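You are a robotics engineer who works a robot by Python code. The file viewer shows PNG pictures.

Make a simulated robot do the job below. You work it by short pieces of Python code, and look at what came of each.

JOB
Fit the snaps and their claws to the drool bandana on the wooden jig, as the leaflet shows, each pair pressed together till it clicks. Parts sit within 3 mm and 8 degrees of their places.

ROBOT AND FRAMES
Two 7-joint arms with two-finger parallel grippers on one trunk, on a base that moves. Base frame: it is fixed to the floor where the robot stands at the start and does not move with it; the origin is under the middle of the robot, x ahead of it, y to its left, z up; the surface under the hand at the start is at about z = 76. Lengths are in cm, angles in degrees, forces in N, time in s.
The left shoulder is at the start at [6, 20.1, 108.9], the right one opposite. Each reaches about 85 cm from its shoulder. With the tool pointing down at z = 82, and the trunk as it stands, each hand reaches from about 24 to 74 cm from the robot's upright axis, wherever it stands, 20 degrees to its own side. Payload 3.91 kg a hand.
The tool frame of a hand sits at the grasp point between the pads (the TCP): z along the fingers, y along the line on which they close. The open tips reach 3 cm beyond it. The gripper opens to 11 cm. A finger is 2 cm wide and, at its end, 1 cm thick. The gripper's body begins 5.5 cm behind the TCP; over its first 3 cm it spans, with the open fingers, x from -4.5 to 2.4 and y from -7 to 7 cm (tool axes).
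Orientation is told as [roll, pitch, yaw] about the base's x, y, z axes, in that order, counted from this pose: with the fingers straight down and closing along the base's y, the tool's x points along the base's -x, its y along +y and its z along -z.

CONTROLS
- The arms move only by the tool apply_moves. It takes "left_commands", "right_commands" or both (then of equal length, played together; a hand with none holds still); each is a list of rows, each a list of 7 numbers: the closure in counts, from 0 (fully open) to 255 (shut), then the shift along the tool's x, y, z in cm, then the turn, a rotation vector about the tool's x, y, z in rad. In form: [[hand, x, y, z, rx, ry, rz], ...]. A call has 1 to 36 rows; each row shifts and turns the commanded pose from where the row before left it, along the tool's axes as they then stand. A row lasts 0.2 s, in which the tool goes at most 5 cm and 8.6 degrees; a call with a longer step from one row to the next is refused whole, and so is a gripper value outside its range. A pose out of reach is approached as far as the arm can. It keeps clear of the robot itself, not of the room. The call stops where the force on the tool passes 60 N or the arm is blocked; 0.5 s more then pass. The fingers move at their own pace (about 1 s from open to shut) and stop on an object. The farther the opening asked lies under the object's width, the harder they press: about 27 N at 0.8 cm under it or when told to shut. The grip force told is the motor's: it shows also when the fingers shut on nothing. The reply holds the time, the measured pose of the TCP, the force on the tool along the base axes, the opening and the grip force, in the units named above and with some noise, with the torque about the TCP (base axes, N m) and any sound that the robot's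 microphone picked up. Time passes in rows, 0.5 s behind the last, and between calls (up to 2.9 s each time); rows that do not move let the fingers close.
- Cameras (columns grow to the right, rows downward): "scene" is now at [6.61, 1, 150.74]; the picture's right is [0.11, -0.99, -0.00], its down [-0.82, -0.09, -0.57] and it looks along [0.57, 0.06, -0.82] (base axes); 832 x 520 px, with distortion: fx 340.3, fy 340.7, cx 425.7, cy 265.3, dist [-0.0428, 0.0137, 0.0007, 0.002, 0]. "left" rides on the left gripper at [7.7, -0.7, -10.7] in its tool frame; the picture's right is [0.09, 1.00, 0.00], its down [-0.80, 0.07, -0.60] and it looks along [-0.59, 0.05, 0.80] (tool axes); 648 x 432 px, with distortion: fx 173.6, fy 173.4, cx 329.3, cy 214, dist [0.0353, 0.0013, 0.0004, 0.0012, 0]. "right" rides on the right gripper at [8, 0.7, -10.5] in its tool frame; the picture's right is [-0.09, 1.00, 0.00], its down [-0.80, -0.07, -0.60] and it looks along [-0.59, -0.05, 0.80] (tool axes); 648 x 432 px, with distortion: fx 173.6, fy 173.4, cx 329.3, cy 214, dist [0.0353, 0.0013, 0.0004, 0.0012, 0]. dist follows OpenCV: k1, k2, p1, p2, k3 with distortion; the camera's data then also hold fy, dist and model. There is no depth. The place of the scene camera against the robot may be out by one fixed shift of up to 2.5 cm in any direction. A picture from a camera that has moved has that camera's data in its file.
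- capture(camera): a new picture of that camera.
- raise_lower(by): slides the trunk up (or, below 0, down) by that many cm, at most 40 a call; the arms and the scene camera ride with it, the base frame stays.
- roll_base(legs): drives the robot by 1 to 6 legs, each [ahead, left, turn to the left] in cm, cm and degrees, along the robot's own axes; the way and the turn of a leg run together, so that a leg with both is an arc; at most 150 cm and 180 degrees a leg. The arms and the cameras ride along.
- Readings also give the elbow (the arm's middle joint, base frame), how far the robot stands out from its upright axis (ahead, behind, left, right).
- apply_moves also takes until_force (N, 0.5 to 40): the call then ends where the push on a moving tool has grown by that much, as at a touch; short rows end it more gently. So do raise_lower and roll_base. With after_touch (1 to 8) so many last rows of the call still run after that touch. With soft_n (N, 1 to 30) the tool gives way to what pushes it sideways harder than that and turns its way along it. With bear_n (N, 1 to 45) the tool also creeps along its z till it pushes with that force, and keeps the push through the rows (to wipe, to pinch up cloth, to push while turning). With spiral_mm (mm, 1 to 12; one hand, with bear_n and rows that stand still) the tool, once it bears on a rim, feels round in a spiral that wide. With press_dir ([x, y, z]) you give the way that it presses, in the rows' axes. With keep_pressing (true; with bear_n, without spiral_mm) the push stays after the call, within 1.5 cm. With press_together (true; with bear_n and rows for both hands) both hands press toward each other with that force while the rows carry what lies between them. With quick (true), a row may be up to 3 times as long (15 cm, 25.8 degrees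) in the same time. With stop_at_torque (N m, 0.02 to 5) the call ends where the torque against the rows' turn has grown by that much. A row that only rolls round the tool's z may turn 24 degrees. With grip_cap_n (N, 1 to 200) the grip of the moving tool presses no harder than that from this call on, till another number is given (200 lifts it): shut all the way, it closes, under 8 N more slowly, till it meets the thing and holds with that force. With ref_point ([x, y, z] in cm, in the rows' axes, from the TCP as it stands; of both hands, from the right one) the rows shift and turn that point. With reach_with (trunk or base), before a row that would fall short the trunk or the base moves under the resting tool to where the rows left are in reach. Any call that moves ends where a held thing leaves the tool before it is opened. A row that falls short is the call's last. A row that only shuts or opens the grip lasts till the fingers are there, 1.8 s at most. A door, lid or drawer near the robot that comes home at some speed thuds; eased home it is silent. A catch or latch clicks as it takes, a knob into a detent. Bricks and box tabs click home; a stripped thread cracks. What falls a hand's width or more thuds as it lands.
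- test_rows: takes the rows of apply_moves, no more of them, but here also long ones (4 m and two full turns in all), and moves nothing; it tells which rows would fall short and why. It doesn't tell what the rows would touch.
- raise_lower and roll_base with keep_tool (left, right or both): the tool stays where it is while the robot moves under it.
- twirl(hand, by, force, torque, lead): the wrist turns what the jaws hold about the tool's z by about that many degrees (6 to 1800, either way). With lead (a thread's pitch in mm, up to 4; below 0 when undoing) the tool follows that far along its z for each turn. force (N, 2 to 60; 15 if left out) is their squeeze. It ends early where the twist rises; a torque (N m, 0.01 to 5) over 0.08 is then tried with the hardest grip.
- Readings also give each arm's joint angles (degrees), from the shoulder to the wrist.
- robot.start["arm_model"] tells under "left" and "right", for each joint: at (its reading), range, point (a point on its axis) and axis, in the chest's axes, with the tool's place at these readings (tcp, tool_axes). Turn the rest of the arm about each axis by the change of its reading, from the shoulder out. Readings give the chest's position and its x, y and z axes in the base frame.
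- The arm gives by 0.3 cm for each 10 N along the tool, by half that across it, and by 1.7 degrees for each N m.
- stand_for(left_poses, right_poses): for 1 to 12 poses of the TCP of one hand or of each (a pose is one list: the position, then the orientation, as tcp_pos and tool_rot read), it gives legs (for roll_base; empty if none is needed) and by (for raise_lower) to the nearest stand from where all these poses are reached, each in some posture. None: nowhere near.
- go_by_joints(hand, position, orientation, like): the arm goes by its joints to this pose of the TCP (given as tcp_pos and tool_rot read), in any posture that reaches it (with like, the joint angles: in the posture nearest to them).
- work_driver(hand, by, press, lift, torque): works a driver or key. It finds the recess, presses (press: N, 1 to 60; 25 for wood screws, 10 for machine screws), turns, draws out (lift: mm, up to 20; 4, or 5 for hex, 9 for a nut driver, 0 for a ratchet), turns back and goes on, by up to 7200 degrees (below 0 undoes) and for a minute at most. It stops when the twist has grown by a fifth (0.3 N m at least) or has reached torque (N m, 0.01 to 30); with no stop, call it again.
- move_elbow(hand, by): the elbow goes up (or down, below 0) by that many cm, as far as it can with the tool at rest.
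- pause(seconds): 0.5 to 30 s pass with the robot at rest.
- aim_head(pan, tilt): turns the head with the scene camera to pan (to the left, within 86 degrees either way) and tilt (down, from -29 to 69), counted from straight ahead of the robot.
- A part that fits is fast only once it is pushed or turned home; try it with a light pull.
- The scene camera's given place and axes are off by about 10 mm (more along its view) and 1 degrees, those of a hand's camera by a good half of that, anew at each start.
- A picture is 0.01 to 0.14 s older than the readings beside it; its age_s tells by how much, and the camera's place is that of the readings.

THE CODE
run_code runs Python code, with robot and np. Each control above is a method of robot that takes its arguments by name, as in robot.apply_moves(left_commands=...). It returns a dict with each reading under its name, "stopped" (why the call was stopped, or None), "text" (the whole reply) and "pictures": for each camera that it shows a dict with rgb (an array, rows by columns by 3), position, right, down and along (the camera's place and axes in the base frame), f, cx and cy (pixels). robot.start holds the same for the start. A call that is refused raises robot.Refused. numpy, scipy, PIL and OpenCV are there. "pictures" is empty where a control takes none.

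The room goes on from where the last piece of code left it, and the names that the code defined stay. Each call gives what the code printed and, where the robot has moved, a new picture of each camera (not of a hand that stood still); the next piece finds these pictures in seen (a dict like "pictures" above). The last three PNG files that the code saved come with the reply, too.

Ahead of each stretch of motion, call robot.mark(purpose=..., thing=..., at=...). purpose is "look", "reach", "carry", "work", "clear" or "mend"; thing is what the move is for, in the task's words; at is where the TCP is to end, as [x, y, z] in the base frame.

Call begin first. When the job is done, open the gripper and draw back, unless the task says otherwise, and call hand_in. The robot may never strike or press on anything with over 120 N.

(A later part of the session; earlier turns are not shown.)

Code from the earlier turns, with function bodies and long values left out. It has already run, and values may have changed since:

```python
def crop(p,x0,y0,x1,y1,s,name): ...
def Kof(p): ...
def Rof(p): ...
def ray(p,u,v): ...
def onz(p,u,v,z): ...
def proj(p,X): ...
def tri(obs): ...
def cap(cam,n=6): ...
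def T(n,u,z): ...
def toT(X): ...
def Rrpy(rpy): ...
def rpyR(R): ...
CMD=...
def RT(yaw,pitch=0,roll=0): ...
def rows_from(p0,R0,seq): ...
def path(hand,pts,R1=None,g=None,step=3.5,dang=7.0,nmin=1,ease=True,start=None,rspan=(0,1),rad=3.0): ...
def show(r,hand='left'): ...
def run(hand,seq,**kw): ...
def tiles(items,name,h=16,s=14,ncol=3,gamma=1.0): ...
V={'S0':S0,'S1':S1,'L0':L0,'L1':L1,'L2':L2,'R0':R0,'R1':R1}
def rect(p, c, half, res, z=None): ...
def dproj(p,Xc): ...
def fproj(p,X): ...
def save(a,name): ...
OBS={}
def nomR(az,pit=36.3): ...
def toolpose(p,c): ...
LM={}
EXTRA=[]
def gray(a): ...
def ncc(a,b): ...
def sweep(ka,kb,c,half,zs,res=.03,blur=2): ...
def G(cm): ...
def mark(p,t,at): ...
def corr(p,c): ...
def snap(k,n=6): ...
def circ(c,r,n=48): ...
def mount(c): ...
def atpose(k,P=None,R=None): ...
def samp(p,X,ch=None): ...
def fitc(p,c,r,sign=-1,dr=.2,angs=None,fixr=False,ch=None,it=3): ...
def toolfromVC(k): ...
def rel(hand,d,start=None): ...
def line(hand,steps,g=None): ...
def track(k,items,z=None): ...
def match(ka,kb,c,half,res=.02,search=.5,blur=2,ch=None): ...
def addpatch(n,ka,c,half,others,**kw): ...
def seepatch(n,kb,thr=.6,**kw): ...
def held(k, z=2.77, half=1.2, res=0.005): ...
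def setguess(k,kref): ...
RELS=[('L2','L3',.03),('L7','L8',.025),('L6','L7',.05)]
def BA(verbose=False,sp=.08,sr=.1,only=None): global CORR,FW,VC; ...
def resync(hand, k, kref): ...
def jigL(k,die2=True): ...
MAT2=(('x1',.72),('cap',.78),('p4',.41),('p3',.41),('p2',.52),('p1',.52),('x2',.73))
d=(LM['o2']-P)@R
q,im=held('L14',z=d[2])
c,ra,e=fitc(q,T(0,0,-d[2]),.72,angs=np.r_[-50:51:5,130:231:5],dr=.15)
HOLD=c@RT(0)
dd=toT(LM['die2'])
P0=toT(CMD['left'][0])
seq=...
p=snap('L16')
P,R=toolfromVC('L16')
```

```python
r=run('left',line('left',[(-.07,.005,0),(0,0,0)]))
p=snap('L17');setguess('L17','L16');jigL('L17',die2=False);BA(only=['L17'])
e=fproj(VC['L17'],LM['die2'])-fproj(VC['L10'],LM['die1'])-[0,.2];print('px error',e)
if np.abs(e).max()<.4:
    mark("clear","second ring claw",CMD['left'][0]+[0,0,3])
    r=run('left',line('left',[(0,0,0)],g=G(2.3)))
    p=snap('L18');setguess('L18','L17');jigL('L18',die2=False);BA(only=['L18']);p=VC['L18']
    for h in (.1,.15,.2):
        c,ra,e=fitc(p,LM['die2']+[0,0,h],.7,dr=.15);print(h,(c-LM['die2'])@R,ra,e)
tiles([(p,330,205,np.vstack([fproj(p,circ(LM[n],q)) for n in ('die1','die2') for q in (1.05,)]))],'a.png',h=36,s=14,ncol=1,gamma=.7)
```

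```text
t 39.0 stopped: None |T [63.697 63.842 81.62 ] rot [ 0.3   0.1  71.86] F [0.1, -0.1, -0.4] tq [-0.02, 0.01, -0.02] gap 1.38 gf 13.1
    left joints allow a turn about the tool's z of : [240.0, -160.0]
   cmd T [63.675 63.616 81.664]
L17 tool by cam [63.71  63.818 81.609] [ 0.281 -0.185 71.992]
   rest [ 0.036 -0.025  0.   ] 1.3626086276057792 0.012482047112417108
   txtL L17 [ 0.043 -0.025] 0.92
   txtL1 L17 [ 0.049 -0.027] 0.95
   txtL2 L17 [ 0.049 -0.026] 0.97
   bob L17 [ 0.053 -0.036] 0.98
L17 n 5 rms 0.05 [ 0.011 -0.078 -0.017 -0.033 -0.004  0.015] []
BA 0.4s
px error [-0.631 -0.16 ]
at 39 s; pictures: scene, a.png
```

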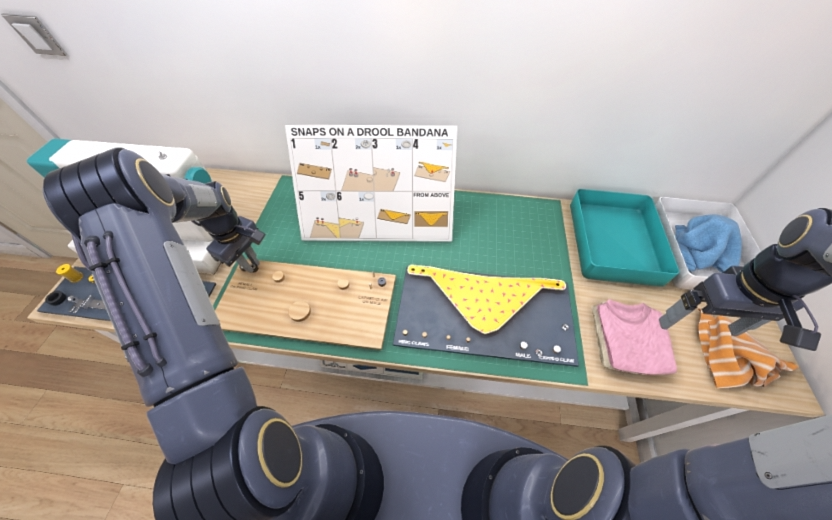

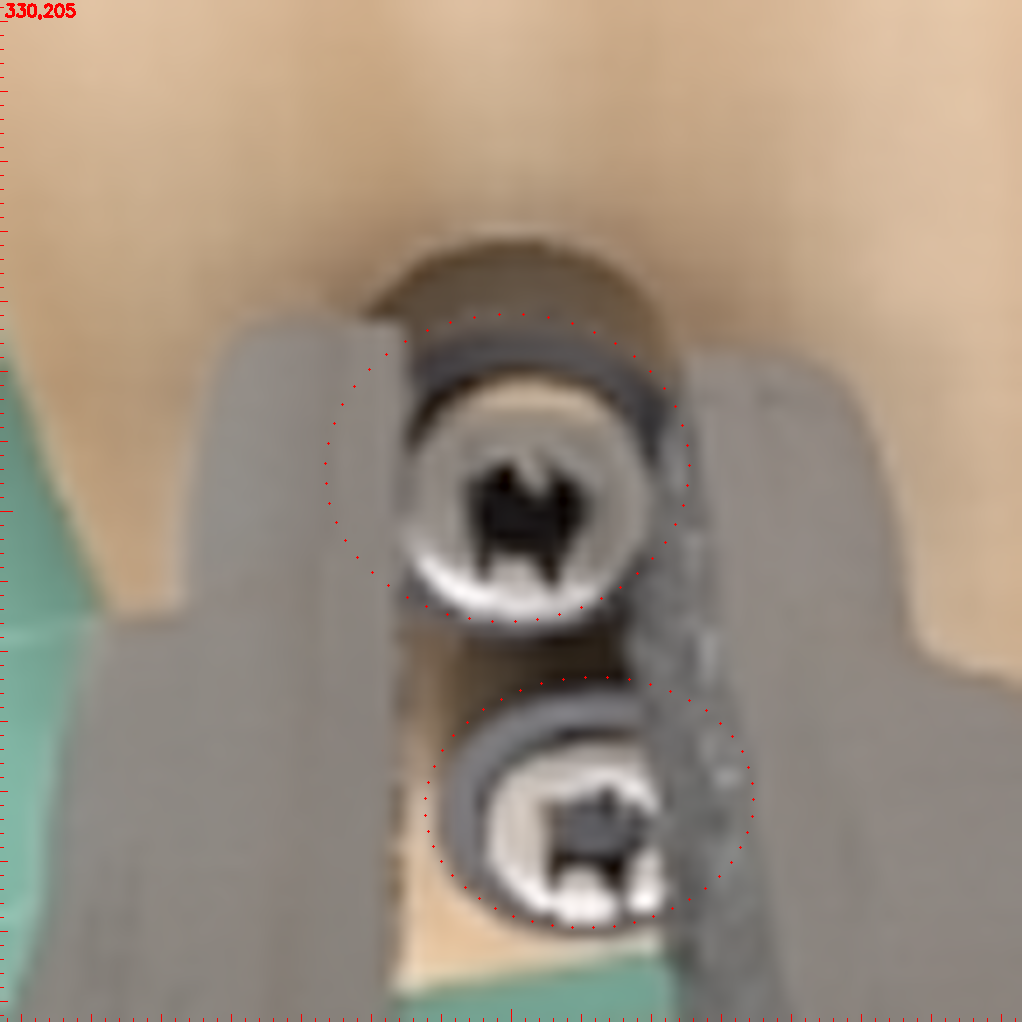

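```python
r=run('left',line('left',[(0,-.04,0),(0,0,0)]))
mark("clear","second ring claw",CMD['left'][0]+[0,0,3])
r=run('left',line('left',[(0,0,0)],g=G(2.3)))
p=snap('L18');setguess('L18','L17');jigL('L18',die2=False);BA(only=['L18']);p=VC['L18']
for h in (.1,.15,.2):
    c,ra,e=fitc(p,LM['die2']+[0,0,h],.7,dr=.15);print(h,(c-LM['die2'])@R,ra,e)
tiles([(p,330,205,np.vstack([fproj(p,circ(LM[n],q)) for n in ('die1','die2') for q in (1.05,)]))],'a.png',h=36,s=14,ncol=1,gamma=.7)
# views of the male and the cap taken so far
tiles([(V[k],*fproj(VC[k],LM[n]-[0,0,.3])) for n in ('male','cap') for k in ('L3','L5','L14')],'b.png',h=28,s=8,gamma=.9)
```

```text
t 39.5 stopped: None |T [63.751 63.783 81.44 ] rot [ 0.3   0.1  71.96] F [-0.3, 1.0, 2.4] tq [0.02, -0.05, -0.02] gap 1.38 gf 13.1
    left joints allow a turn about the tool's z of : [240.0, -160.0]
   cmd T [63.713 63.604 81.664]
t 40.3 stopped: None |T [63.724 63.766 81.46 ] rot [ 0.4   0.1  71.96] F [0.0, -0.1, -0.2] tq [0.01, -0.02, -0.02] gap 2.28 gf 0.0
    left_mean force : [-0.05, -0.08, 0.49]
    right_mean force : [0.25, -0.01, -0.12]
    left joints allow a turn about the tool's z of : [240.0, -160.0]
   cmd T [63.713 63.604 81.664]
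L18 tool by cam [63.902 63.743 81.525] [ 0.295 -0.087 71.976]
   rest [-0.062  0.051  0.   ] 1.3622736695174547 0.006375140778934794
   txtL L18 [-0.056  0.06 ] 0.91
   txtL1 L18 [-0.052  0.059] 0.95
   txtL2 L18 [-0.047  0.058] 0.97
   bob L18 [-0.062  0.079] 0.98
L18 n 5 rms 0.05 [-0.061 -0.043  0.038  0.004  0.031  0.042] []
BA 0.7s
0.1 [-0.009 -0.005 -0.1  ] 0.7238386128509453 0.011352438079910428
0.15 [ 0.022 -0.01  -0.15 ] 0.7209420772965738 0.01125987437697621
0.2 [ 0.054 -0.015 -0.2  ] 0.7176882364965415 0.011112519989697388
at 40 s; pictures: scene, left, a.png, b.png
```

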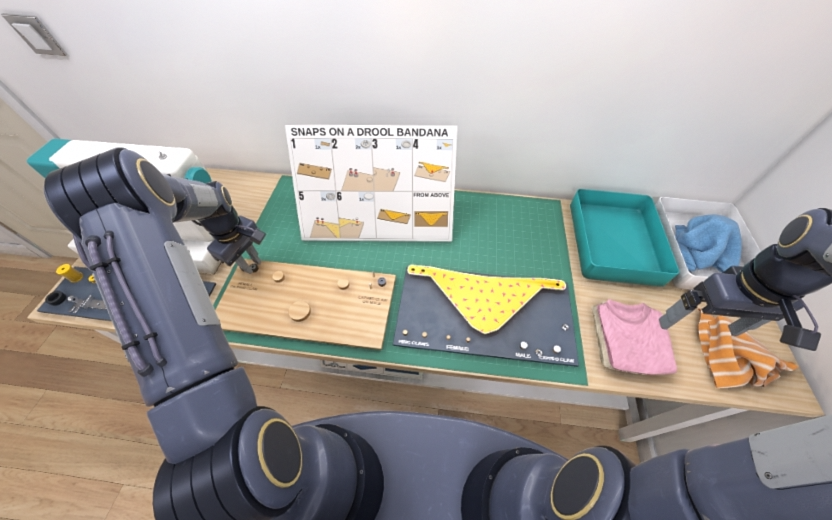

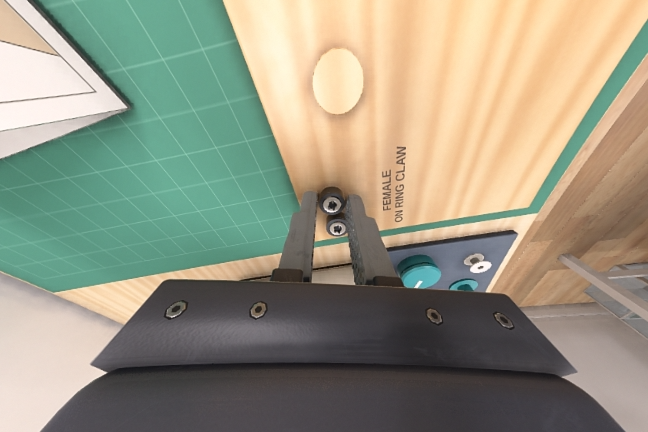

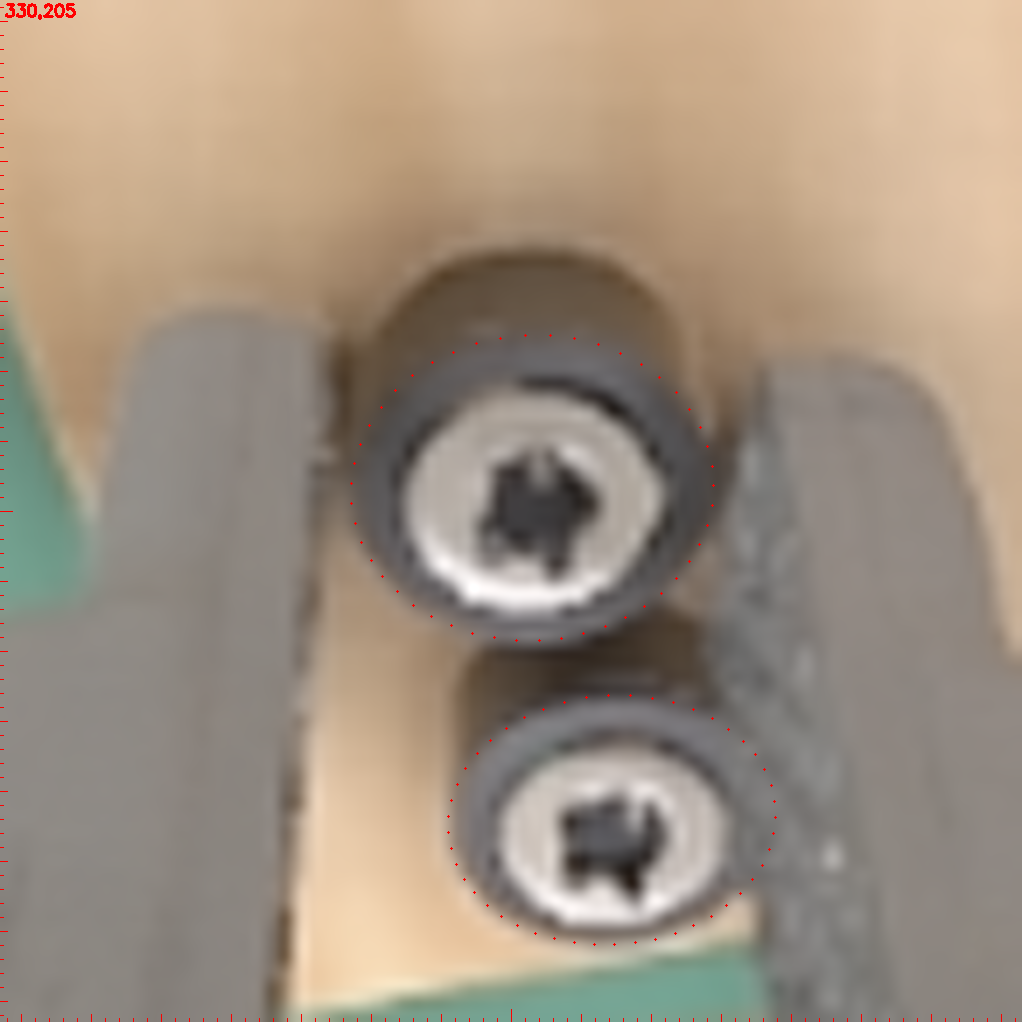

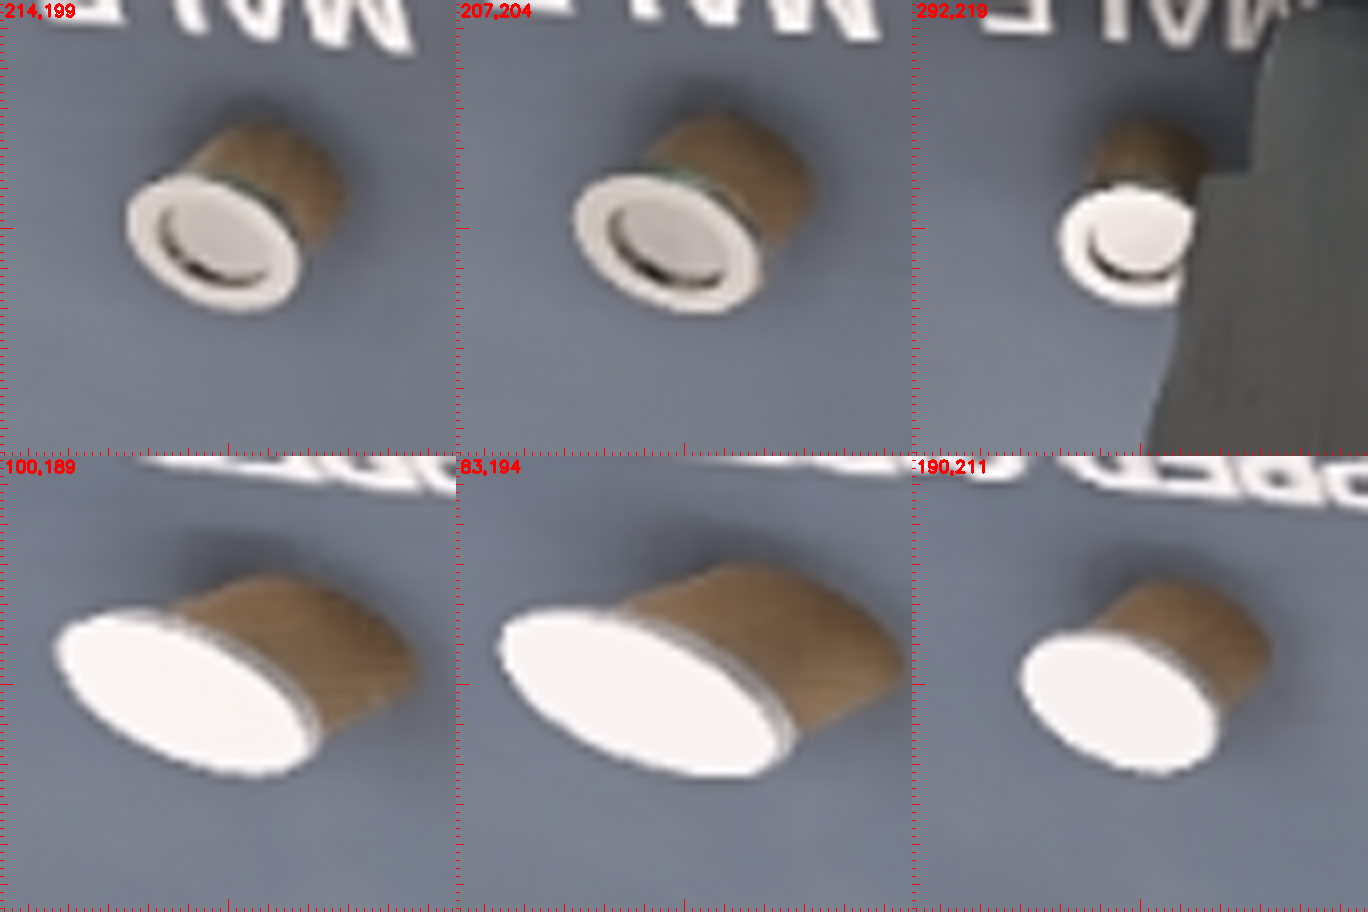

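```python
m=toT(LM['male']);P0=toT(CMD['left'][0])
mark("reach","male snap",T(m[0],m[1],m[2]+2.76))
seq=path('left',[T(P0[0],P0[1],86),T(55,28,87),T(m[0],m[1],86),T(m[0],m[1],m[2]+3.6)],RT(0.2),G(2.2),step=4.5,rspan=(.05,.9),rad=3)
r=run('left',seq+[seq[-1]])
p=snap('L19')
MAT3=(('x1',.72),('cap',.77),('p4',.41),('p3',.41),('p2',.52),('x2',.73))
track('L19',MAT3+(('male',.73),));BA(only=['L19'])
P,R=toolfromVC('L19');d=(LM['male']-P)@R;print('male in tool',d,toT(P))
r=run('left',line('left',[(d[0],d[1],(d[2]-2.78)*.55),(0,0,(d[2]-2.78)*.3),(0,0,(d[2]-2.78)*.15),(0,0,0)]))
p=snap('L20');setguess('L20','L19');track('L20',MAT3+(('male',.73),));BA(only=['L20'])
P,R=toolfromVC('L20');d=(LM['male']-P)@R;print('male in tool',d,toT(P))
tiles([(p,332,205)],'a.png',h=30,s=14,ncol=1,gamma=.8)
```

```text
t 45.4 stopped: None |T [50.711 -4.598 81.65 ] rot [0.3  0.   0.46] F [-0.4, 0.9, 0.2] tq [0.02, -0.01, 0.0] gap 2.28 gf 0.1
    left joints allow a turn about the tool's z of : [260.0, -150.0]
   cmd T [50.486 -4.871 81.823]
L19 tool by cam [50.66  -4.671 81.555] [ 0.363 -0.149  0.438]
   x1 [-0.076  0.025] 0.709 0.026
   cap [-0.081  0.059] 0.762 0.012
   p4 [-0.066 -0.02 ] 0.41 0.013
   p3 [-0.069 -0.021] 0.406 0.016
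   p2 [-0.075 -0.039] 0.521 0.022
   x2 [-0.103  0.06 ] 0.733 0.02
   male [-0.074  0.055] 0.73 0.007
L19 n 7 rms 0.07 [ 0.034 -0.031  0.032 -0.019 -0.019  0.007] []
BA 0.6s
male in tool [ 0.245 -0.178  3.355] [50.705 -4.695 81.589]
t 46.3 stopped: None |T [50.415 -4.879 80.91 ] rot [0.3  0.   0.46] F [-0.9, 0.5, 0.1] tq [-0.03, -0.01, 0.0] gap 2.28 gf 0.1
    left joints allow a turn about the tool's z of : [260.0, -150.0]
   cmd T [50.242 -5.05  81.248]
L20 tool by cam [50.46  -4.814 81.05 ] [ 0.345 -0.115  0.477]
   x1 [-0.024  0.021] 0.701 0.025
   cap [-0.008  0.059] 0.762 0.013
   p4 [ 0.002 -0.047] 0.411 0.011
   p3 [ 0.002 -0.064] 0.416 0.02
   p2 [ 0.003 -0.079] 0.531 0.02
   x2 [-0.056  0.066] 0.718 0.026
   male [-0.008  0.033] 0.73 0.008
L20 n 7 rms 0.09 [-0.033 -0.054  0.021 -0.028 -0.001 -0.005] []
BA 0.8s
male in tool [-0.021  0.025  2.832] [50.441 -4.88  81.071]
at 46 s; pictures: scene, left, a.png
```

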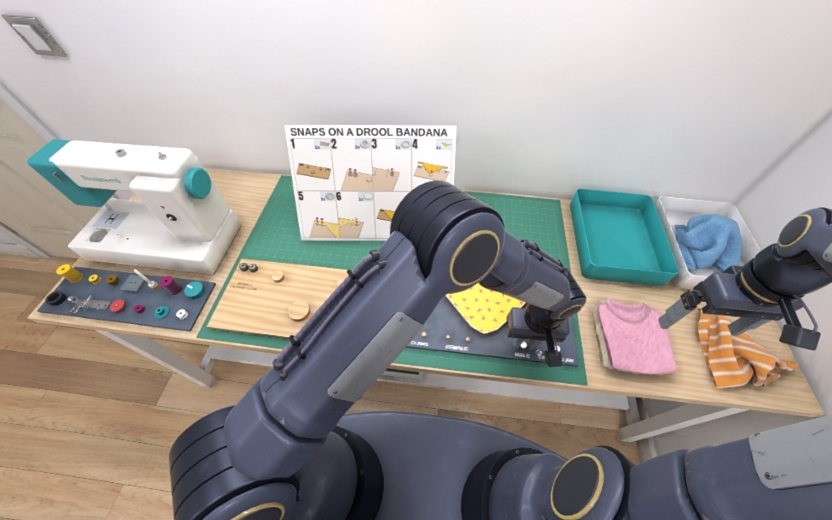

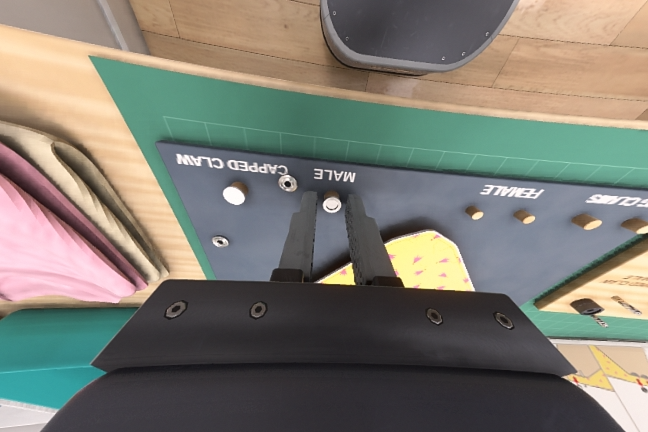

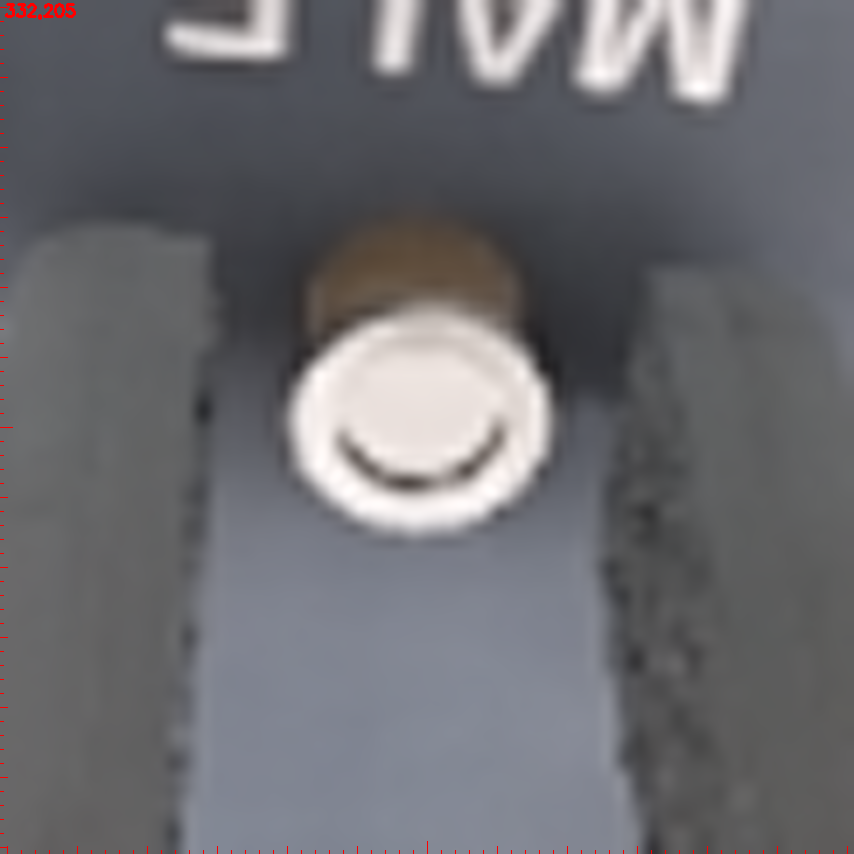

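```python
r=run('left',line('left',[(-.01,.03,.07),(0,0,0)]))
r=run('left',line('left',[(0,0,0)],g=255),grip_cap_n=14)
p=snap('L21');setguess('L21','L20');track('L21',MAT3);BA(only=['L21'])
P,R=toolfromVC('L21');d=(LM['male']-P)@R;print('male in tool',d,toT(P))
q,im=held('L21',z=d[2]);c,ra,e=fitc(q,T(0,0,-d[2]),.72,angs=np.r_[-50:51:5,130:231:5],dr=.15);HOLD=c@RT(0);print(HOLD,ra,e)
if 1.3<r['left_finger_gap']<1.5:
    mark("carry","male snap",LM['die3']+[0,0,3])
    P0=toT(CMD['left'][0])
    r=run('left',path('left',[T(P0[0],P0[1],87),T(58,14,88)],RT(0),step=3,rad=3))
    snap('L22')
    tiles([(V['L21'],332,205),(V['L22'],332,205)],'a.png',h=24,s=14,ncol=2,gamma=.8)
```

```text
t 46.8 stopped: None |T [50.305 -4.802 80.93 ] rot [0.3  0.   0.46] F [0.7, 0.2, 1.1] tq [0.01, 0.03, -0.03] gap 2.28 gf 0.1
    left joints allow a turn about the tool's z of : [260.0, -150.0]
   cmd T [50.252 -5.02  81.178]
t 47.8 stopped: None |T [50.318 -4.768 80.97 ] rot [0.2  0.1  0.46] F [0.3, 1.0, 0.3] tq [0.0, -0.02, -0.01] gap 1.41 gf 14.4
    left_mean force : [-0.03, -0.11, -0.1]
    right_mean force : [-0.05, 0.06, 0.22]
    left joints allow a turn about the tool's z of : [260.0, -150.0]
   cmd T [50.252 -5.02  81.178]
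L21 tool by cam [50.43  -4.792 80.965] [ 0.262 -0.01   0.323]
   x1 [-0.006 -0.014] 0.705 0.033
   cap [0.006 0.026] 0.761 0.015
   p4 [0.033 0.009] 0.412 0.016
   p3 [0.028 0.035] 0.414 0.018
   p2 [0.032 0.062] 0.541 0.022
   x2 [-0.014  0.034] 0.73 0.022
L21 n 6 rms 0.10 [-0.009 -0.031  0.052 -0.088 -0.001  0.087] []
BA 0.4s
male in tool [-0.035 -0.015  2.784] [50.43  -4.828 81.018]
[-0.004  0.     2.784] 0.7360272180446749 0.013953063224966502
t 50.7 stopped: None |T [58.15  14.251 87.84 ] rot [ 0.2   0.2  -0.14] F [0.8, 0.0, 0.1] tq [0.01, 0.03, 0.0] gap 1.41 gf 13.8
    left joints allow a turn about the tool's z of : [250.0, -190.0]
   cmd T [58. 14. 88.]
L22 tool by cam [58.069 14.108 87.878] [ 0.17  -0.044 -0.087]
at 51 s; pictures: scene, left, a.png
```

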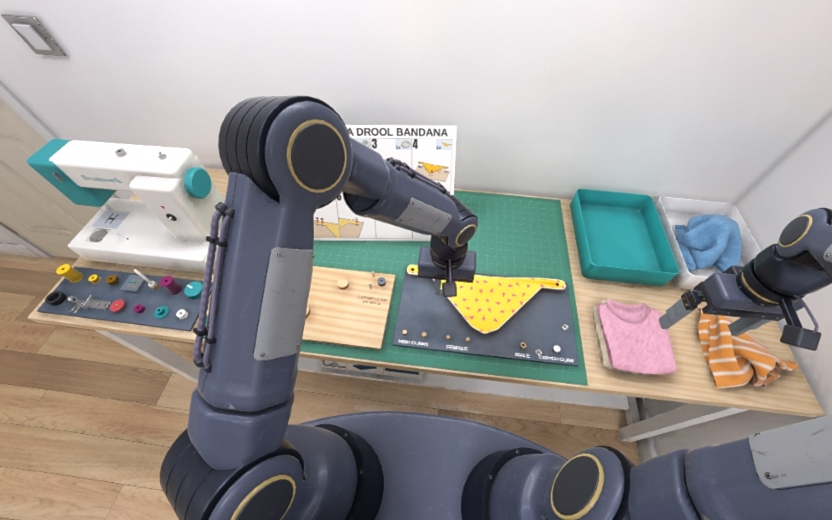

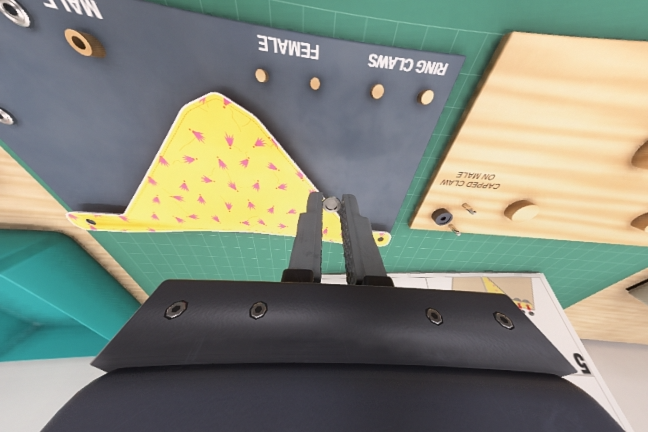

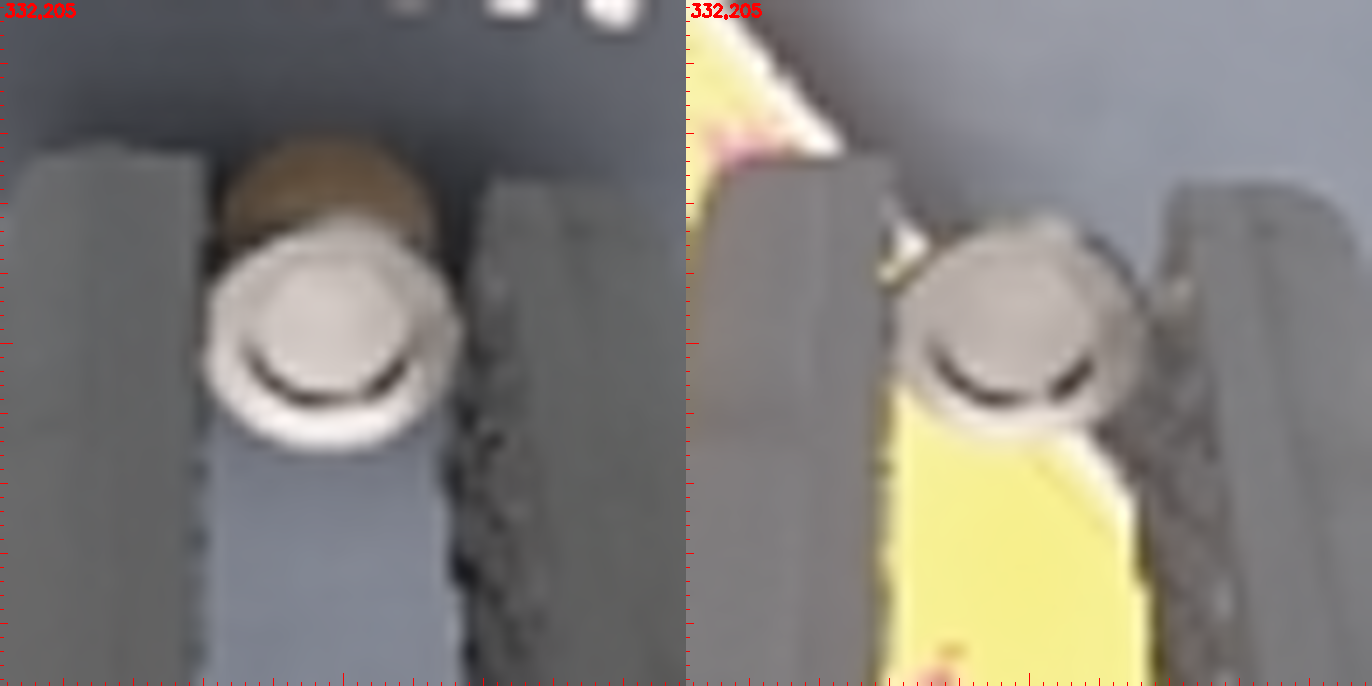

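```python
dd=toT(LM['die3']);print(dd)
seq=path('left',[T(dd[0]-.1,dd[1]-.15,86),T(dd[0]-.1,dd[1]-.15,84.6)],RT(0),step=3,rad=2)
r=run('left',seq+[seq[-1]])
p=snap('L23')
crop(V['L23'],280,130,400,230,11,'a.png')
save(np.vstack([rect(VC[k],(61.5,33,77.3),(6,10),.025) for k in ('L23','L22')]),'b.png')
```

```text
[63.478 29.803 78.39 ]
t 53.1 stopped: None |T [63.65  29.876 84.43 ] rot [ 0.3   0.2  -0.04] F [-0.2, -0.4, -0.6] tq [0.02, 0.03, -0.04] gap 1.41 gf 13.9
    left joints allow a turn about the tool's z of : [220.0, -210.0]
   cmd T [63.378 29.653 84.6  ]
L23 tool by cam [63.533 29.78  84.441] [ 0.201 -0.065 -0.024]
at 53 s; pictures: scene, left, a.png, b.png
```

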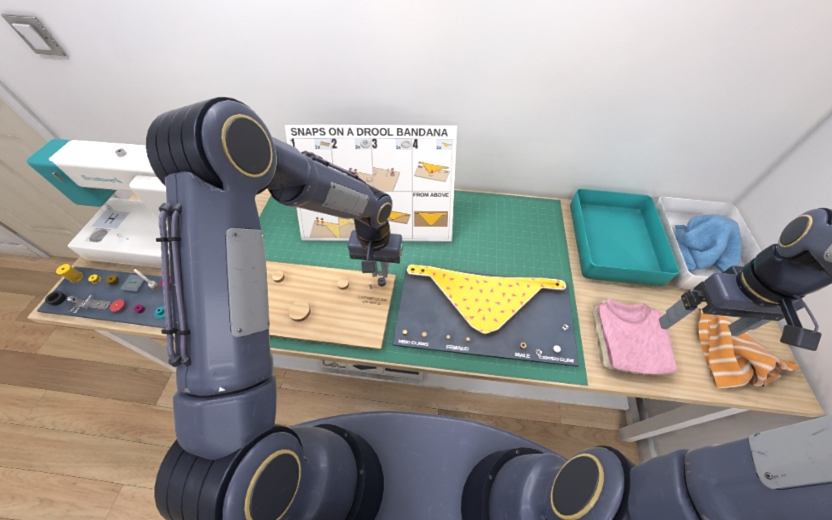

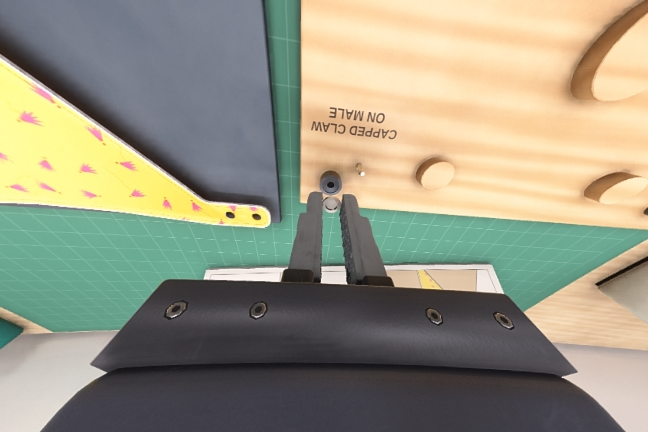

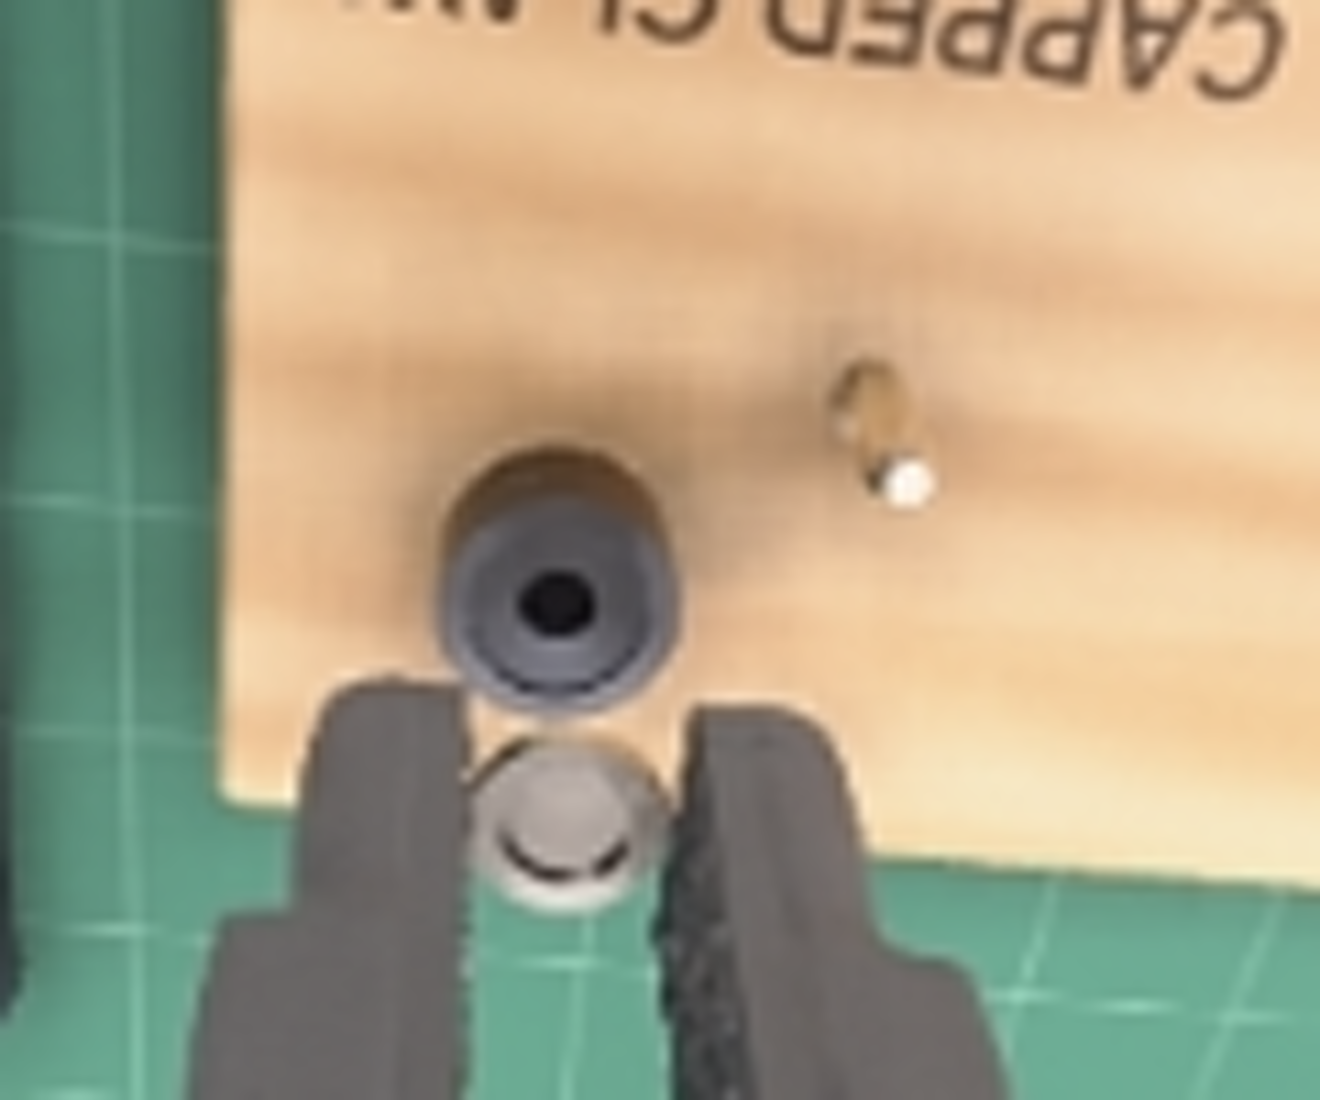

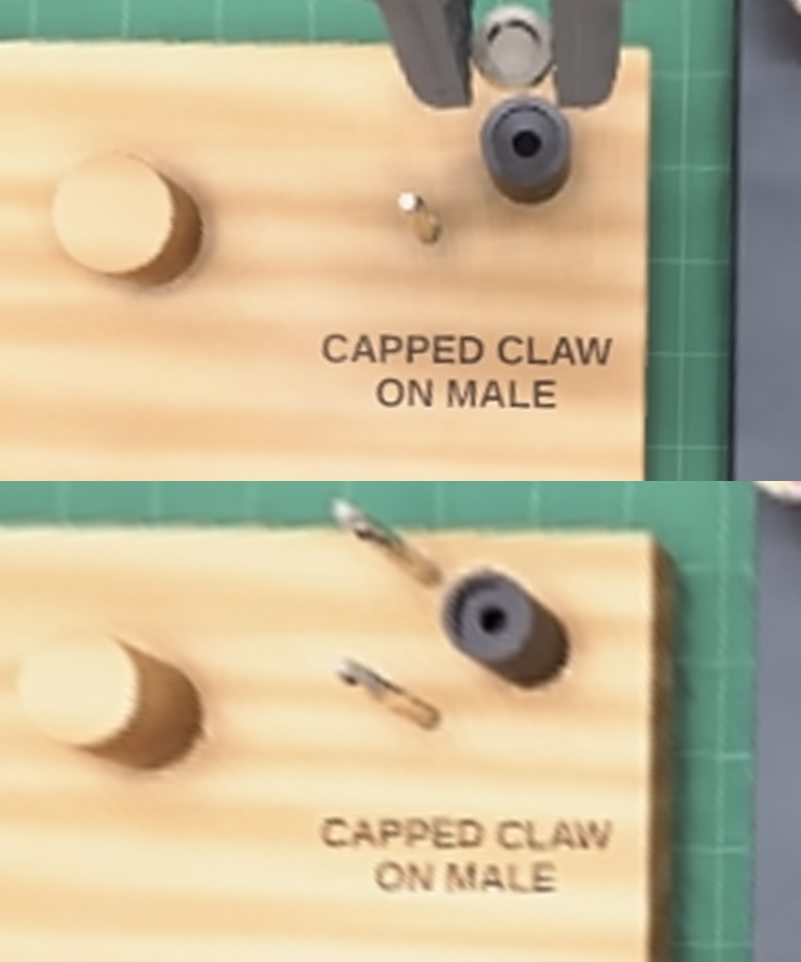

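```python
def see(k,n,rr,sg=.2,c0=None,**kw):
    c,ra,e=fitc(VC[k],LM[n] if c0 is None else c0,rr,**kw);LM.setdefault(n,c);OBS[(k,n)]=(fproj(VC[k],c),sg);print('  ',k,n,toT(c-LM[n])[:2],round(ra,3),round(e,3));return c
for k in ('L0','L1','S1'): OBS.pop((k,'restR'),None)
for k in ('S0','S1','R0','L0'): OBS[(k,'die3')]=(OBS[(k,'die3')][0],.6)
LM['restR']=T(61.55,39.25,78.6)
for k in ('L23','L22'):
    see(k,'die3',.33,sign=1,dr=.22,it=4,sg=.15)
    see(k,'restR',1.38,angs=np.arange(120,380,7.5),dr=.25,it=4,sg=.25)
    see(k,'rim3',1.05,c0=LM['die3']+[0,0,.1],sign=1,ch=(1,0,-1),dr=.15,angs=None if k=='L23' else np.arange(-40,150,7.5),fixr=k!='L23',sg=.15 if k=='L23' else .4)
    see(k,'bh1',.35,sign=1,dr=.25,it=4,sg=.3)
see('L23','bh2',.35,sign=1,dr=.25,it=4,sg=.3)
see('L22','bh3',.35,sign=1,dr=.3,it=4,sg=.4,c0=onz(VC['L22'],91,222,78.5))
track('L22',(('p1',.52),('p2',.52),('p3',.41),('p4',.41)))
addpatch('txtR','L23',(58.2,31.3,77.3),(1.3,3.9),['L22','L1','L2','S1'],blur=4)
addpatch('txtR1','L23',(58.75,33.2,77.3),(.55,1.9),['L22'],blur=3)
addpatch('txtR2','L23',(58.75,29.2,77.3),(.55,1.7),['L22'],blur=3)
OBS[('L23','jigBR')]=(fproj(VC['L23'],T(61.5+(240-47)*.025,33-(650-400)*.025,77.3)),.4)
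OBS[('L22','jigBR')]=(fproj(VC['L22'],T(61.5+(240-(533-481))*.025,33-(652-400)*.025,77.3)),.4)
LM['pinN']=T(61.8,32.5,79.7)
OBS[('L23','pinN')]=(np.array([362.1,173.3]),.2);OBS[('L22','pinN')]=(fproj(VC['L22'],T(61.5+(240-(668-481))*.025,33-(345-400)*.025,77.3)),.6)
EXTRA.append(lambda L:[(L['txtR1'][2]-L['txtR2'][2])/.01,(L['txtR'][2]-L['txtR2'][2])/.01,(L['rim3'][2]-L['txtR'][2]-L['die2'][2]+L['txtL'][2])/.03,*((L['rim3']-L['die3'])[:2]/.01)])
BA(True)
P,R=toolfromVC('L23')
for n in ('die3','rim3','restR','txtR','pinN','die1','die2','restL','txtL','bh1','bh2','bh3','k1','k2','o1','p3'): print(n,toT(LM[n]),(LM[n]-P)@R)
```

```text
L23 die3 [-0.101 -0.031] 0.319 0.009
   L23 restR [ 0.1   -0.032] 1.34 0.017
   L23 rim3 [0. 0.] 1.042 0.011
   L23 bh1 [-0.029 -0.011] 0.424 0.017
   L22 die3 [-0.214 -0.109] 0.301 0.011
   L22 restR [-0.007 -0.157] 1.32 0.018
   L22 rim3 [-0.091 -0.059] 1.05 0.018
   L22 bh1 [-0.13  -0.084] 0.406 0.018
   L23 bh2 [-0.013 -0.072] 0.418 0.018
   L22 bh3 [-0.078 -0.295] 0.414 0.035
   p1 [-0.139 -0.084] 0.512 0.009
   p2 [-0.138 -0.064] 0.498 0.011
   p3 [-0.122 -0.066] 0.399 0.009
   p4 [-0.125 -0.058] 0.405 0.01
   txtR L22 [-0.088  0.012] 0.94
   txtR L1 [ 0.045 -0.01 ] 0.9
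   txtR L2 [0.103 0.215] 0.9
   txtR S1 [0.034 0.063] 0.87
   txtR1 L22 [-0.083  0.007] 0.91
   txtR2 L22 [-0.091  0.009] 0.95
S [ 0.818  0.077 -0.388 -0.214  1.011 -0.022]
L [-0.364 -0.942  1.634  0.257  0.983  0.082]
R [ 0.039  1.025  0.659 -0.389  0.753 -0.11 ]
L0 n 19 rms 0.24 [ 0.018  0.202  0.053  0.003 -0.017 -0.005] [('die3', [0.6, -0.7])]
L1 n 26 rms 0.15 [-0.015  0.001  0.016 -0.012  0.03  -0.036] []
L10 n 6 rms 0.06 [-0.054 -0.016  0.099 -0.018  0.008  0.069] []
L11 n 8 rms 0.06 [-0.028 -0.03   0.051  0.036 -0.006 -0.009] []
L12 n 8 rms 0.06 [ 0.03   0.009 -0.17   0.023  0.027 -0.034] []
L13 n 8 rms 0.05 [ 0.029  0.007 -0.17   0.029  0.022 -0.032] []
L14 n 7 rms 0.06 [-0.029 -0.03  -0.027 -0.015  0.035 -0.106] []
L15 n 5 rms 0.07 [ 0.027  0.005  0.026 -0.004 -0.014 -0.009] []
L16 n 5 rms 0.09 [ 0.047  0.013 -0.121 -0.024 -0.022  0.002] []
L17 n 5 rms 0.04 [ 0.018 -0.073 -0.022 -0.034 -0.007  0.01 ] []
L18 n 5 rms 0.05 [-0.062 -0.044  0.039  0.005  0.032  0.041] []
L19 n 7 rms 0.04 [ 0.037 -0.019  0.018 -0.01  -0.016  0.   ] []
L2 n 16 rms 0.14 [-0.015 -0.03  -0.04   0.049 -0.06  -0.009] []
L20 n 7 rms 0.08 [-0.036 -0.051  0.011 -0.02   0.001 -0.01 ] []
L21 n 6 rms 0.10 [-0.013 -0.031  0.05  -0.089  0.001  0.089] []
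L22 n 14 rms 0.31 [ 0.112  0.017  0.006  0.052 -0.053  0.026] [('pinN', [1.5, 0.4])]
L23 n 10 rms 0.12 [ 0.027  0.029  0.015  0.007 -0.002 -0.004] []
L3 n 10 rms 0.08 [ 0.05  -0.045  0.073 -0.059  0.034  0.043] []
L4 n 8 rms 0.06 [ 0.     0.199  0.019  0.056 -0.01   0.057] []
L5 n 7 rms 0.07 [-0.071 -0.057  0.032 -0.041  0.028  0.026] []
L6 n 5 rms 0.08 [-0.036  0.055 -0.187 -0.006  0.066 -0.041] []
L7 n 8 rms 0.08 [ 0.028 -0.006 -0.011  0.01   0.066 -0.041] []
L8 n 6 rms 0.17 [-0.022  0.026  0.061  0.043 -0.074 -0.015] []
L9 n 6 rms 0.05 [ 0.042  0.027  0.053 -0.006 -0.037  0.021] []
R0 n 17 rms 0.24 [ 0.087  0.2   -0.119 -0.033 -0.03   0.003] []
R1 n 16 rms 0.16 [-0.011  0.129  0.039  0.109  0.01   0.019] []
S0 n 22 rms 0.15 [-0.269  0.047  0.081  0.011  0.04   0.004] []
S1 n 26 rms 0.18 [ 0.023 -0.012 -0.007 -0.025 -0.035 -0.005] []
BA 0.6s
die3 [63.414 29.816 78.358] [ 0.146 -0.021  6.099]
rim3 [63.437 29.821 78.5  ] [ 0.123 -0.015  5.957]
restR [61.674 39.245 78.603] [1.89  9.408 5.886]
txtR [58.214 31.338 77.368] [5.348 1.494 7.088]
pinN [61.609 32.269 79.509] [1.951 2.435 4.955]
die1 [63.828 66.359 78.522] [-0.25  36.522  6.067]
die2 [63.8   63.78  78.522] [-0.223 33.943  6.058]
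restL [61.899 56.329 78.583] [ 1.674 26.492  5.968]
txtL [58.161 64.461 77.387] [ 5.418 34.618  7.19 ]
bh1 [67.658 22.458 78.588] [-4.102 -7.376  5.847]
bh2 [67.632 19.872 78.583] [-4.077 -9.963  5.843]
bh3 [ 67.276 -14.194  78.581] [ -3.738 -44.028   5.72 ]
k1 [55.724  6.964 78.665] [  7.825 -22.875   5.7  ]
k2 [55.811  4.198 78.629] [  7.736 -25.641   5.726]
o1 [50.154  4.229 77.271] [ 13.395 -25.618   7.077]
p3 [50.651 12.177 77.915] [ 12.901 -17.668   6.462]
at 53 s; pictures: none, as the robot has not moved
```

```python
d=(LM['rim3']-P)@R
seq=path('left',[rel('left',(d[0],d[1],d[2]-3.55))],step=1.0)
r=run('left',seq+[seq[-1]])
def jigR(k,holes=True):
    see(k,'restR',1.35,angs=np.arange(120,380,7.5),dr=.25,it=4,sg=.25)
    if holes:
        for n in ('bh1','bh2'): see(k,n,.4,sign=1,dr=.25,it=4,sg=.35)
    for n in ('txtR','txtR1','txtR2'): seepatch(n,k,blur=3)
p=snap('L24');setguess('L24','L23');jigR('L24');RELS.append(('L23','L24',.05));BA(only=['L24'])
P,R=toolfromVC('L24');d=(LM['rim3']-P)@R;print(d)
p=VC['L24'];tiles([(p,330,200,fproj(p,circ(LM['rim3'],1.05)))],'a.png',h=36,s=14,ncol=1,gamma=.7)
```

```text
t 54.1 stopped: None |T [63.548 29.782 82.06 ] rot [ 0.3   0.2  -0.04] F [0.7, 0.1, 0.4] tq [0.02, 0.01, 0.03] gap 1.41 gf 14.6
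    left joints allow a turn about the tool's z of : [220.0, -210.0]
   cmd T [63.255 29.638 82.193]
L24 tool by cam [63.415 29.798 82.054] [ 0.168 -0.012 -0.046]
   L24 restR [0.076 0.082] 1.353 0.02
   L24 bh1 [ 0.105 -0.038] 0.426 0.017
   L24 bh2 [ 0.115 -0.062] 0.43 0.016
   txtR L24 [0.052 0.024] 0.97
   txtR1 L24 [0.052 0.034] 0.99
   txtR2 L24 [0.056 0.01 ] 0.97
L24 n 6 rms 0.05 [-0.032 -0.013 -0.049  0.012 -0.01   0.005] []
BA 1.0s
[-0.011 -0.003  3.467]
at 54 s; pictures: scene, left, a.png
```

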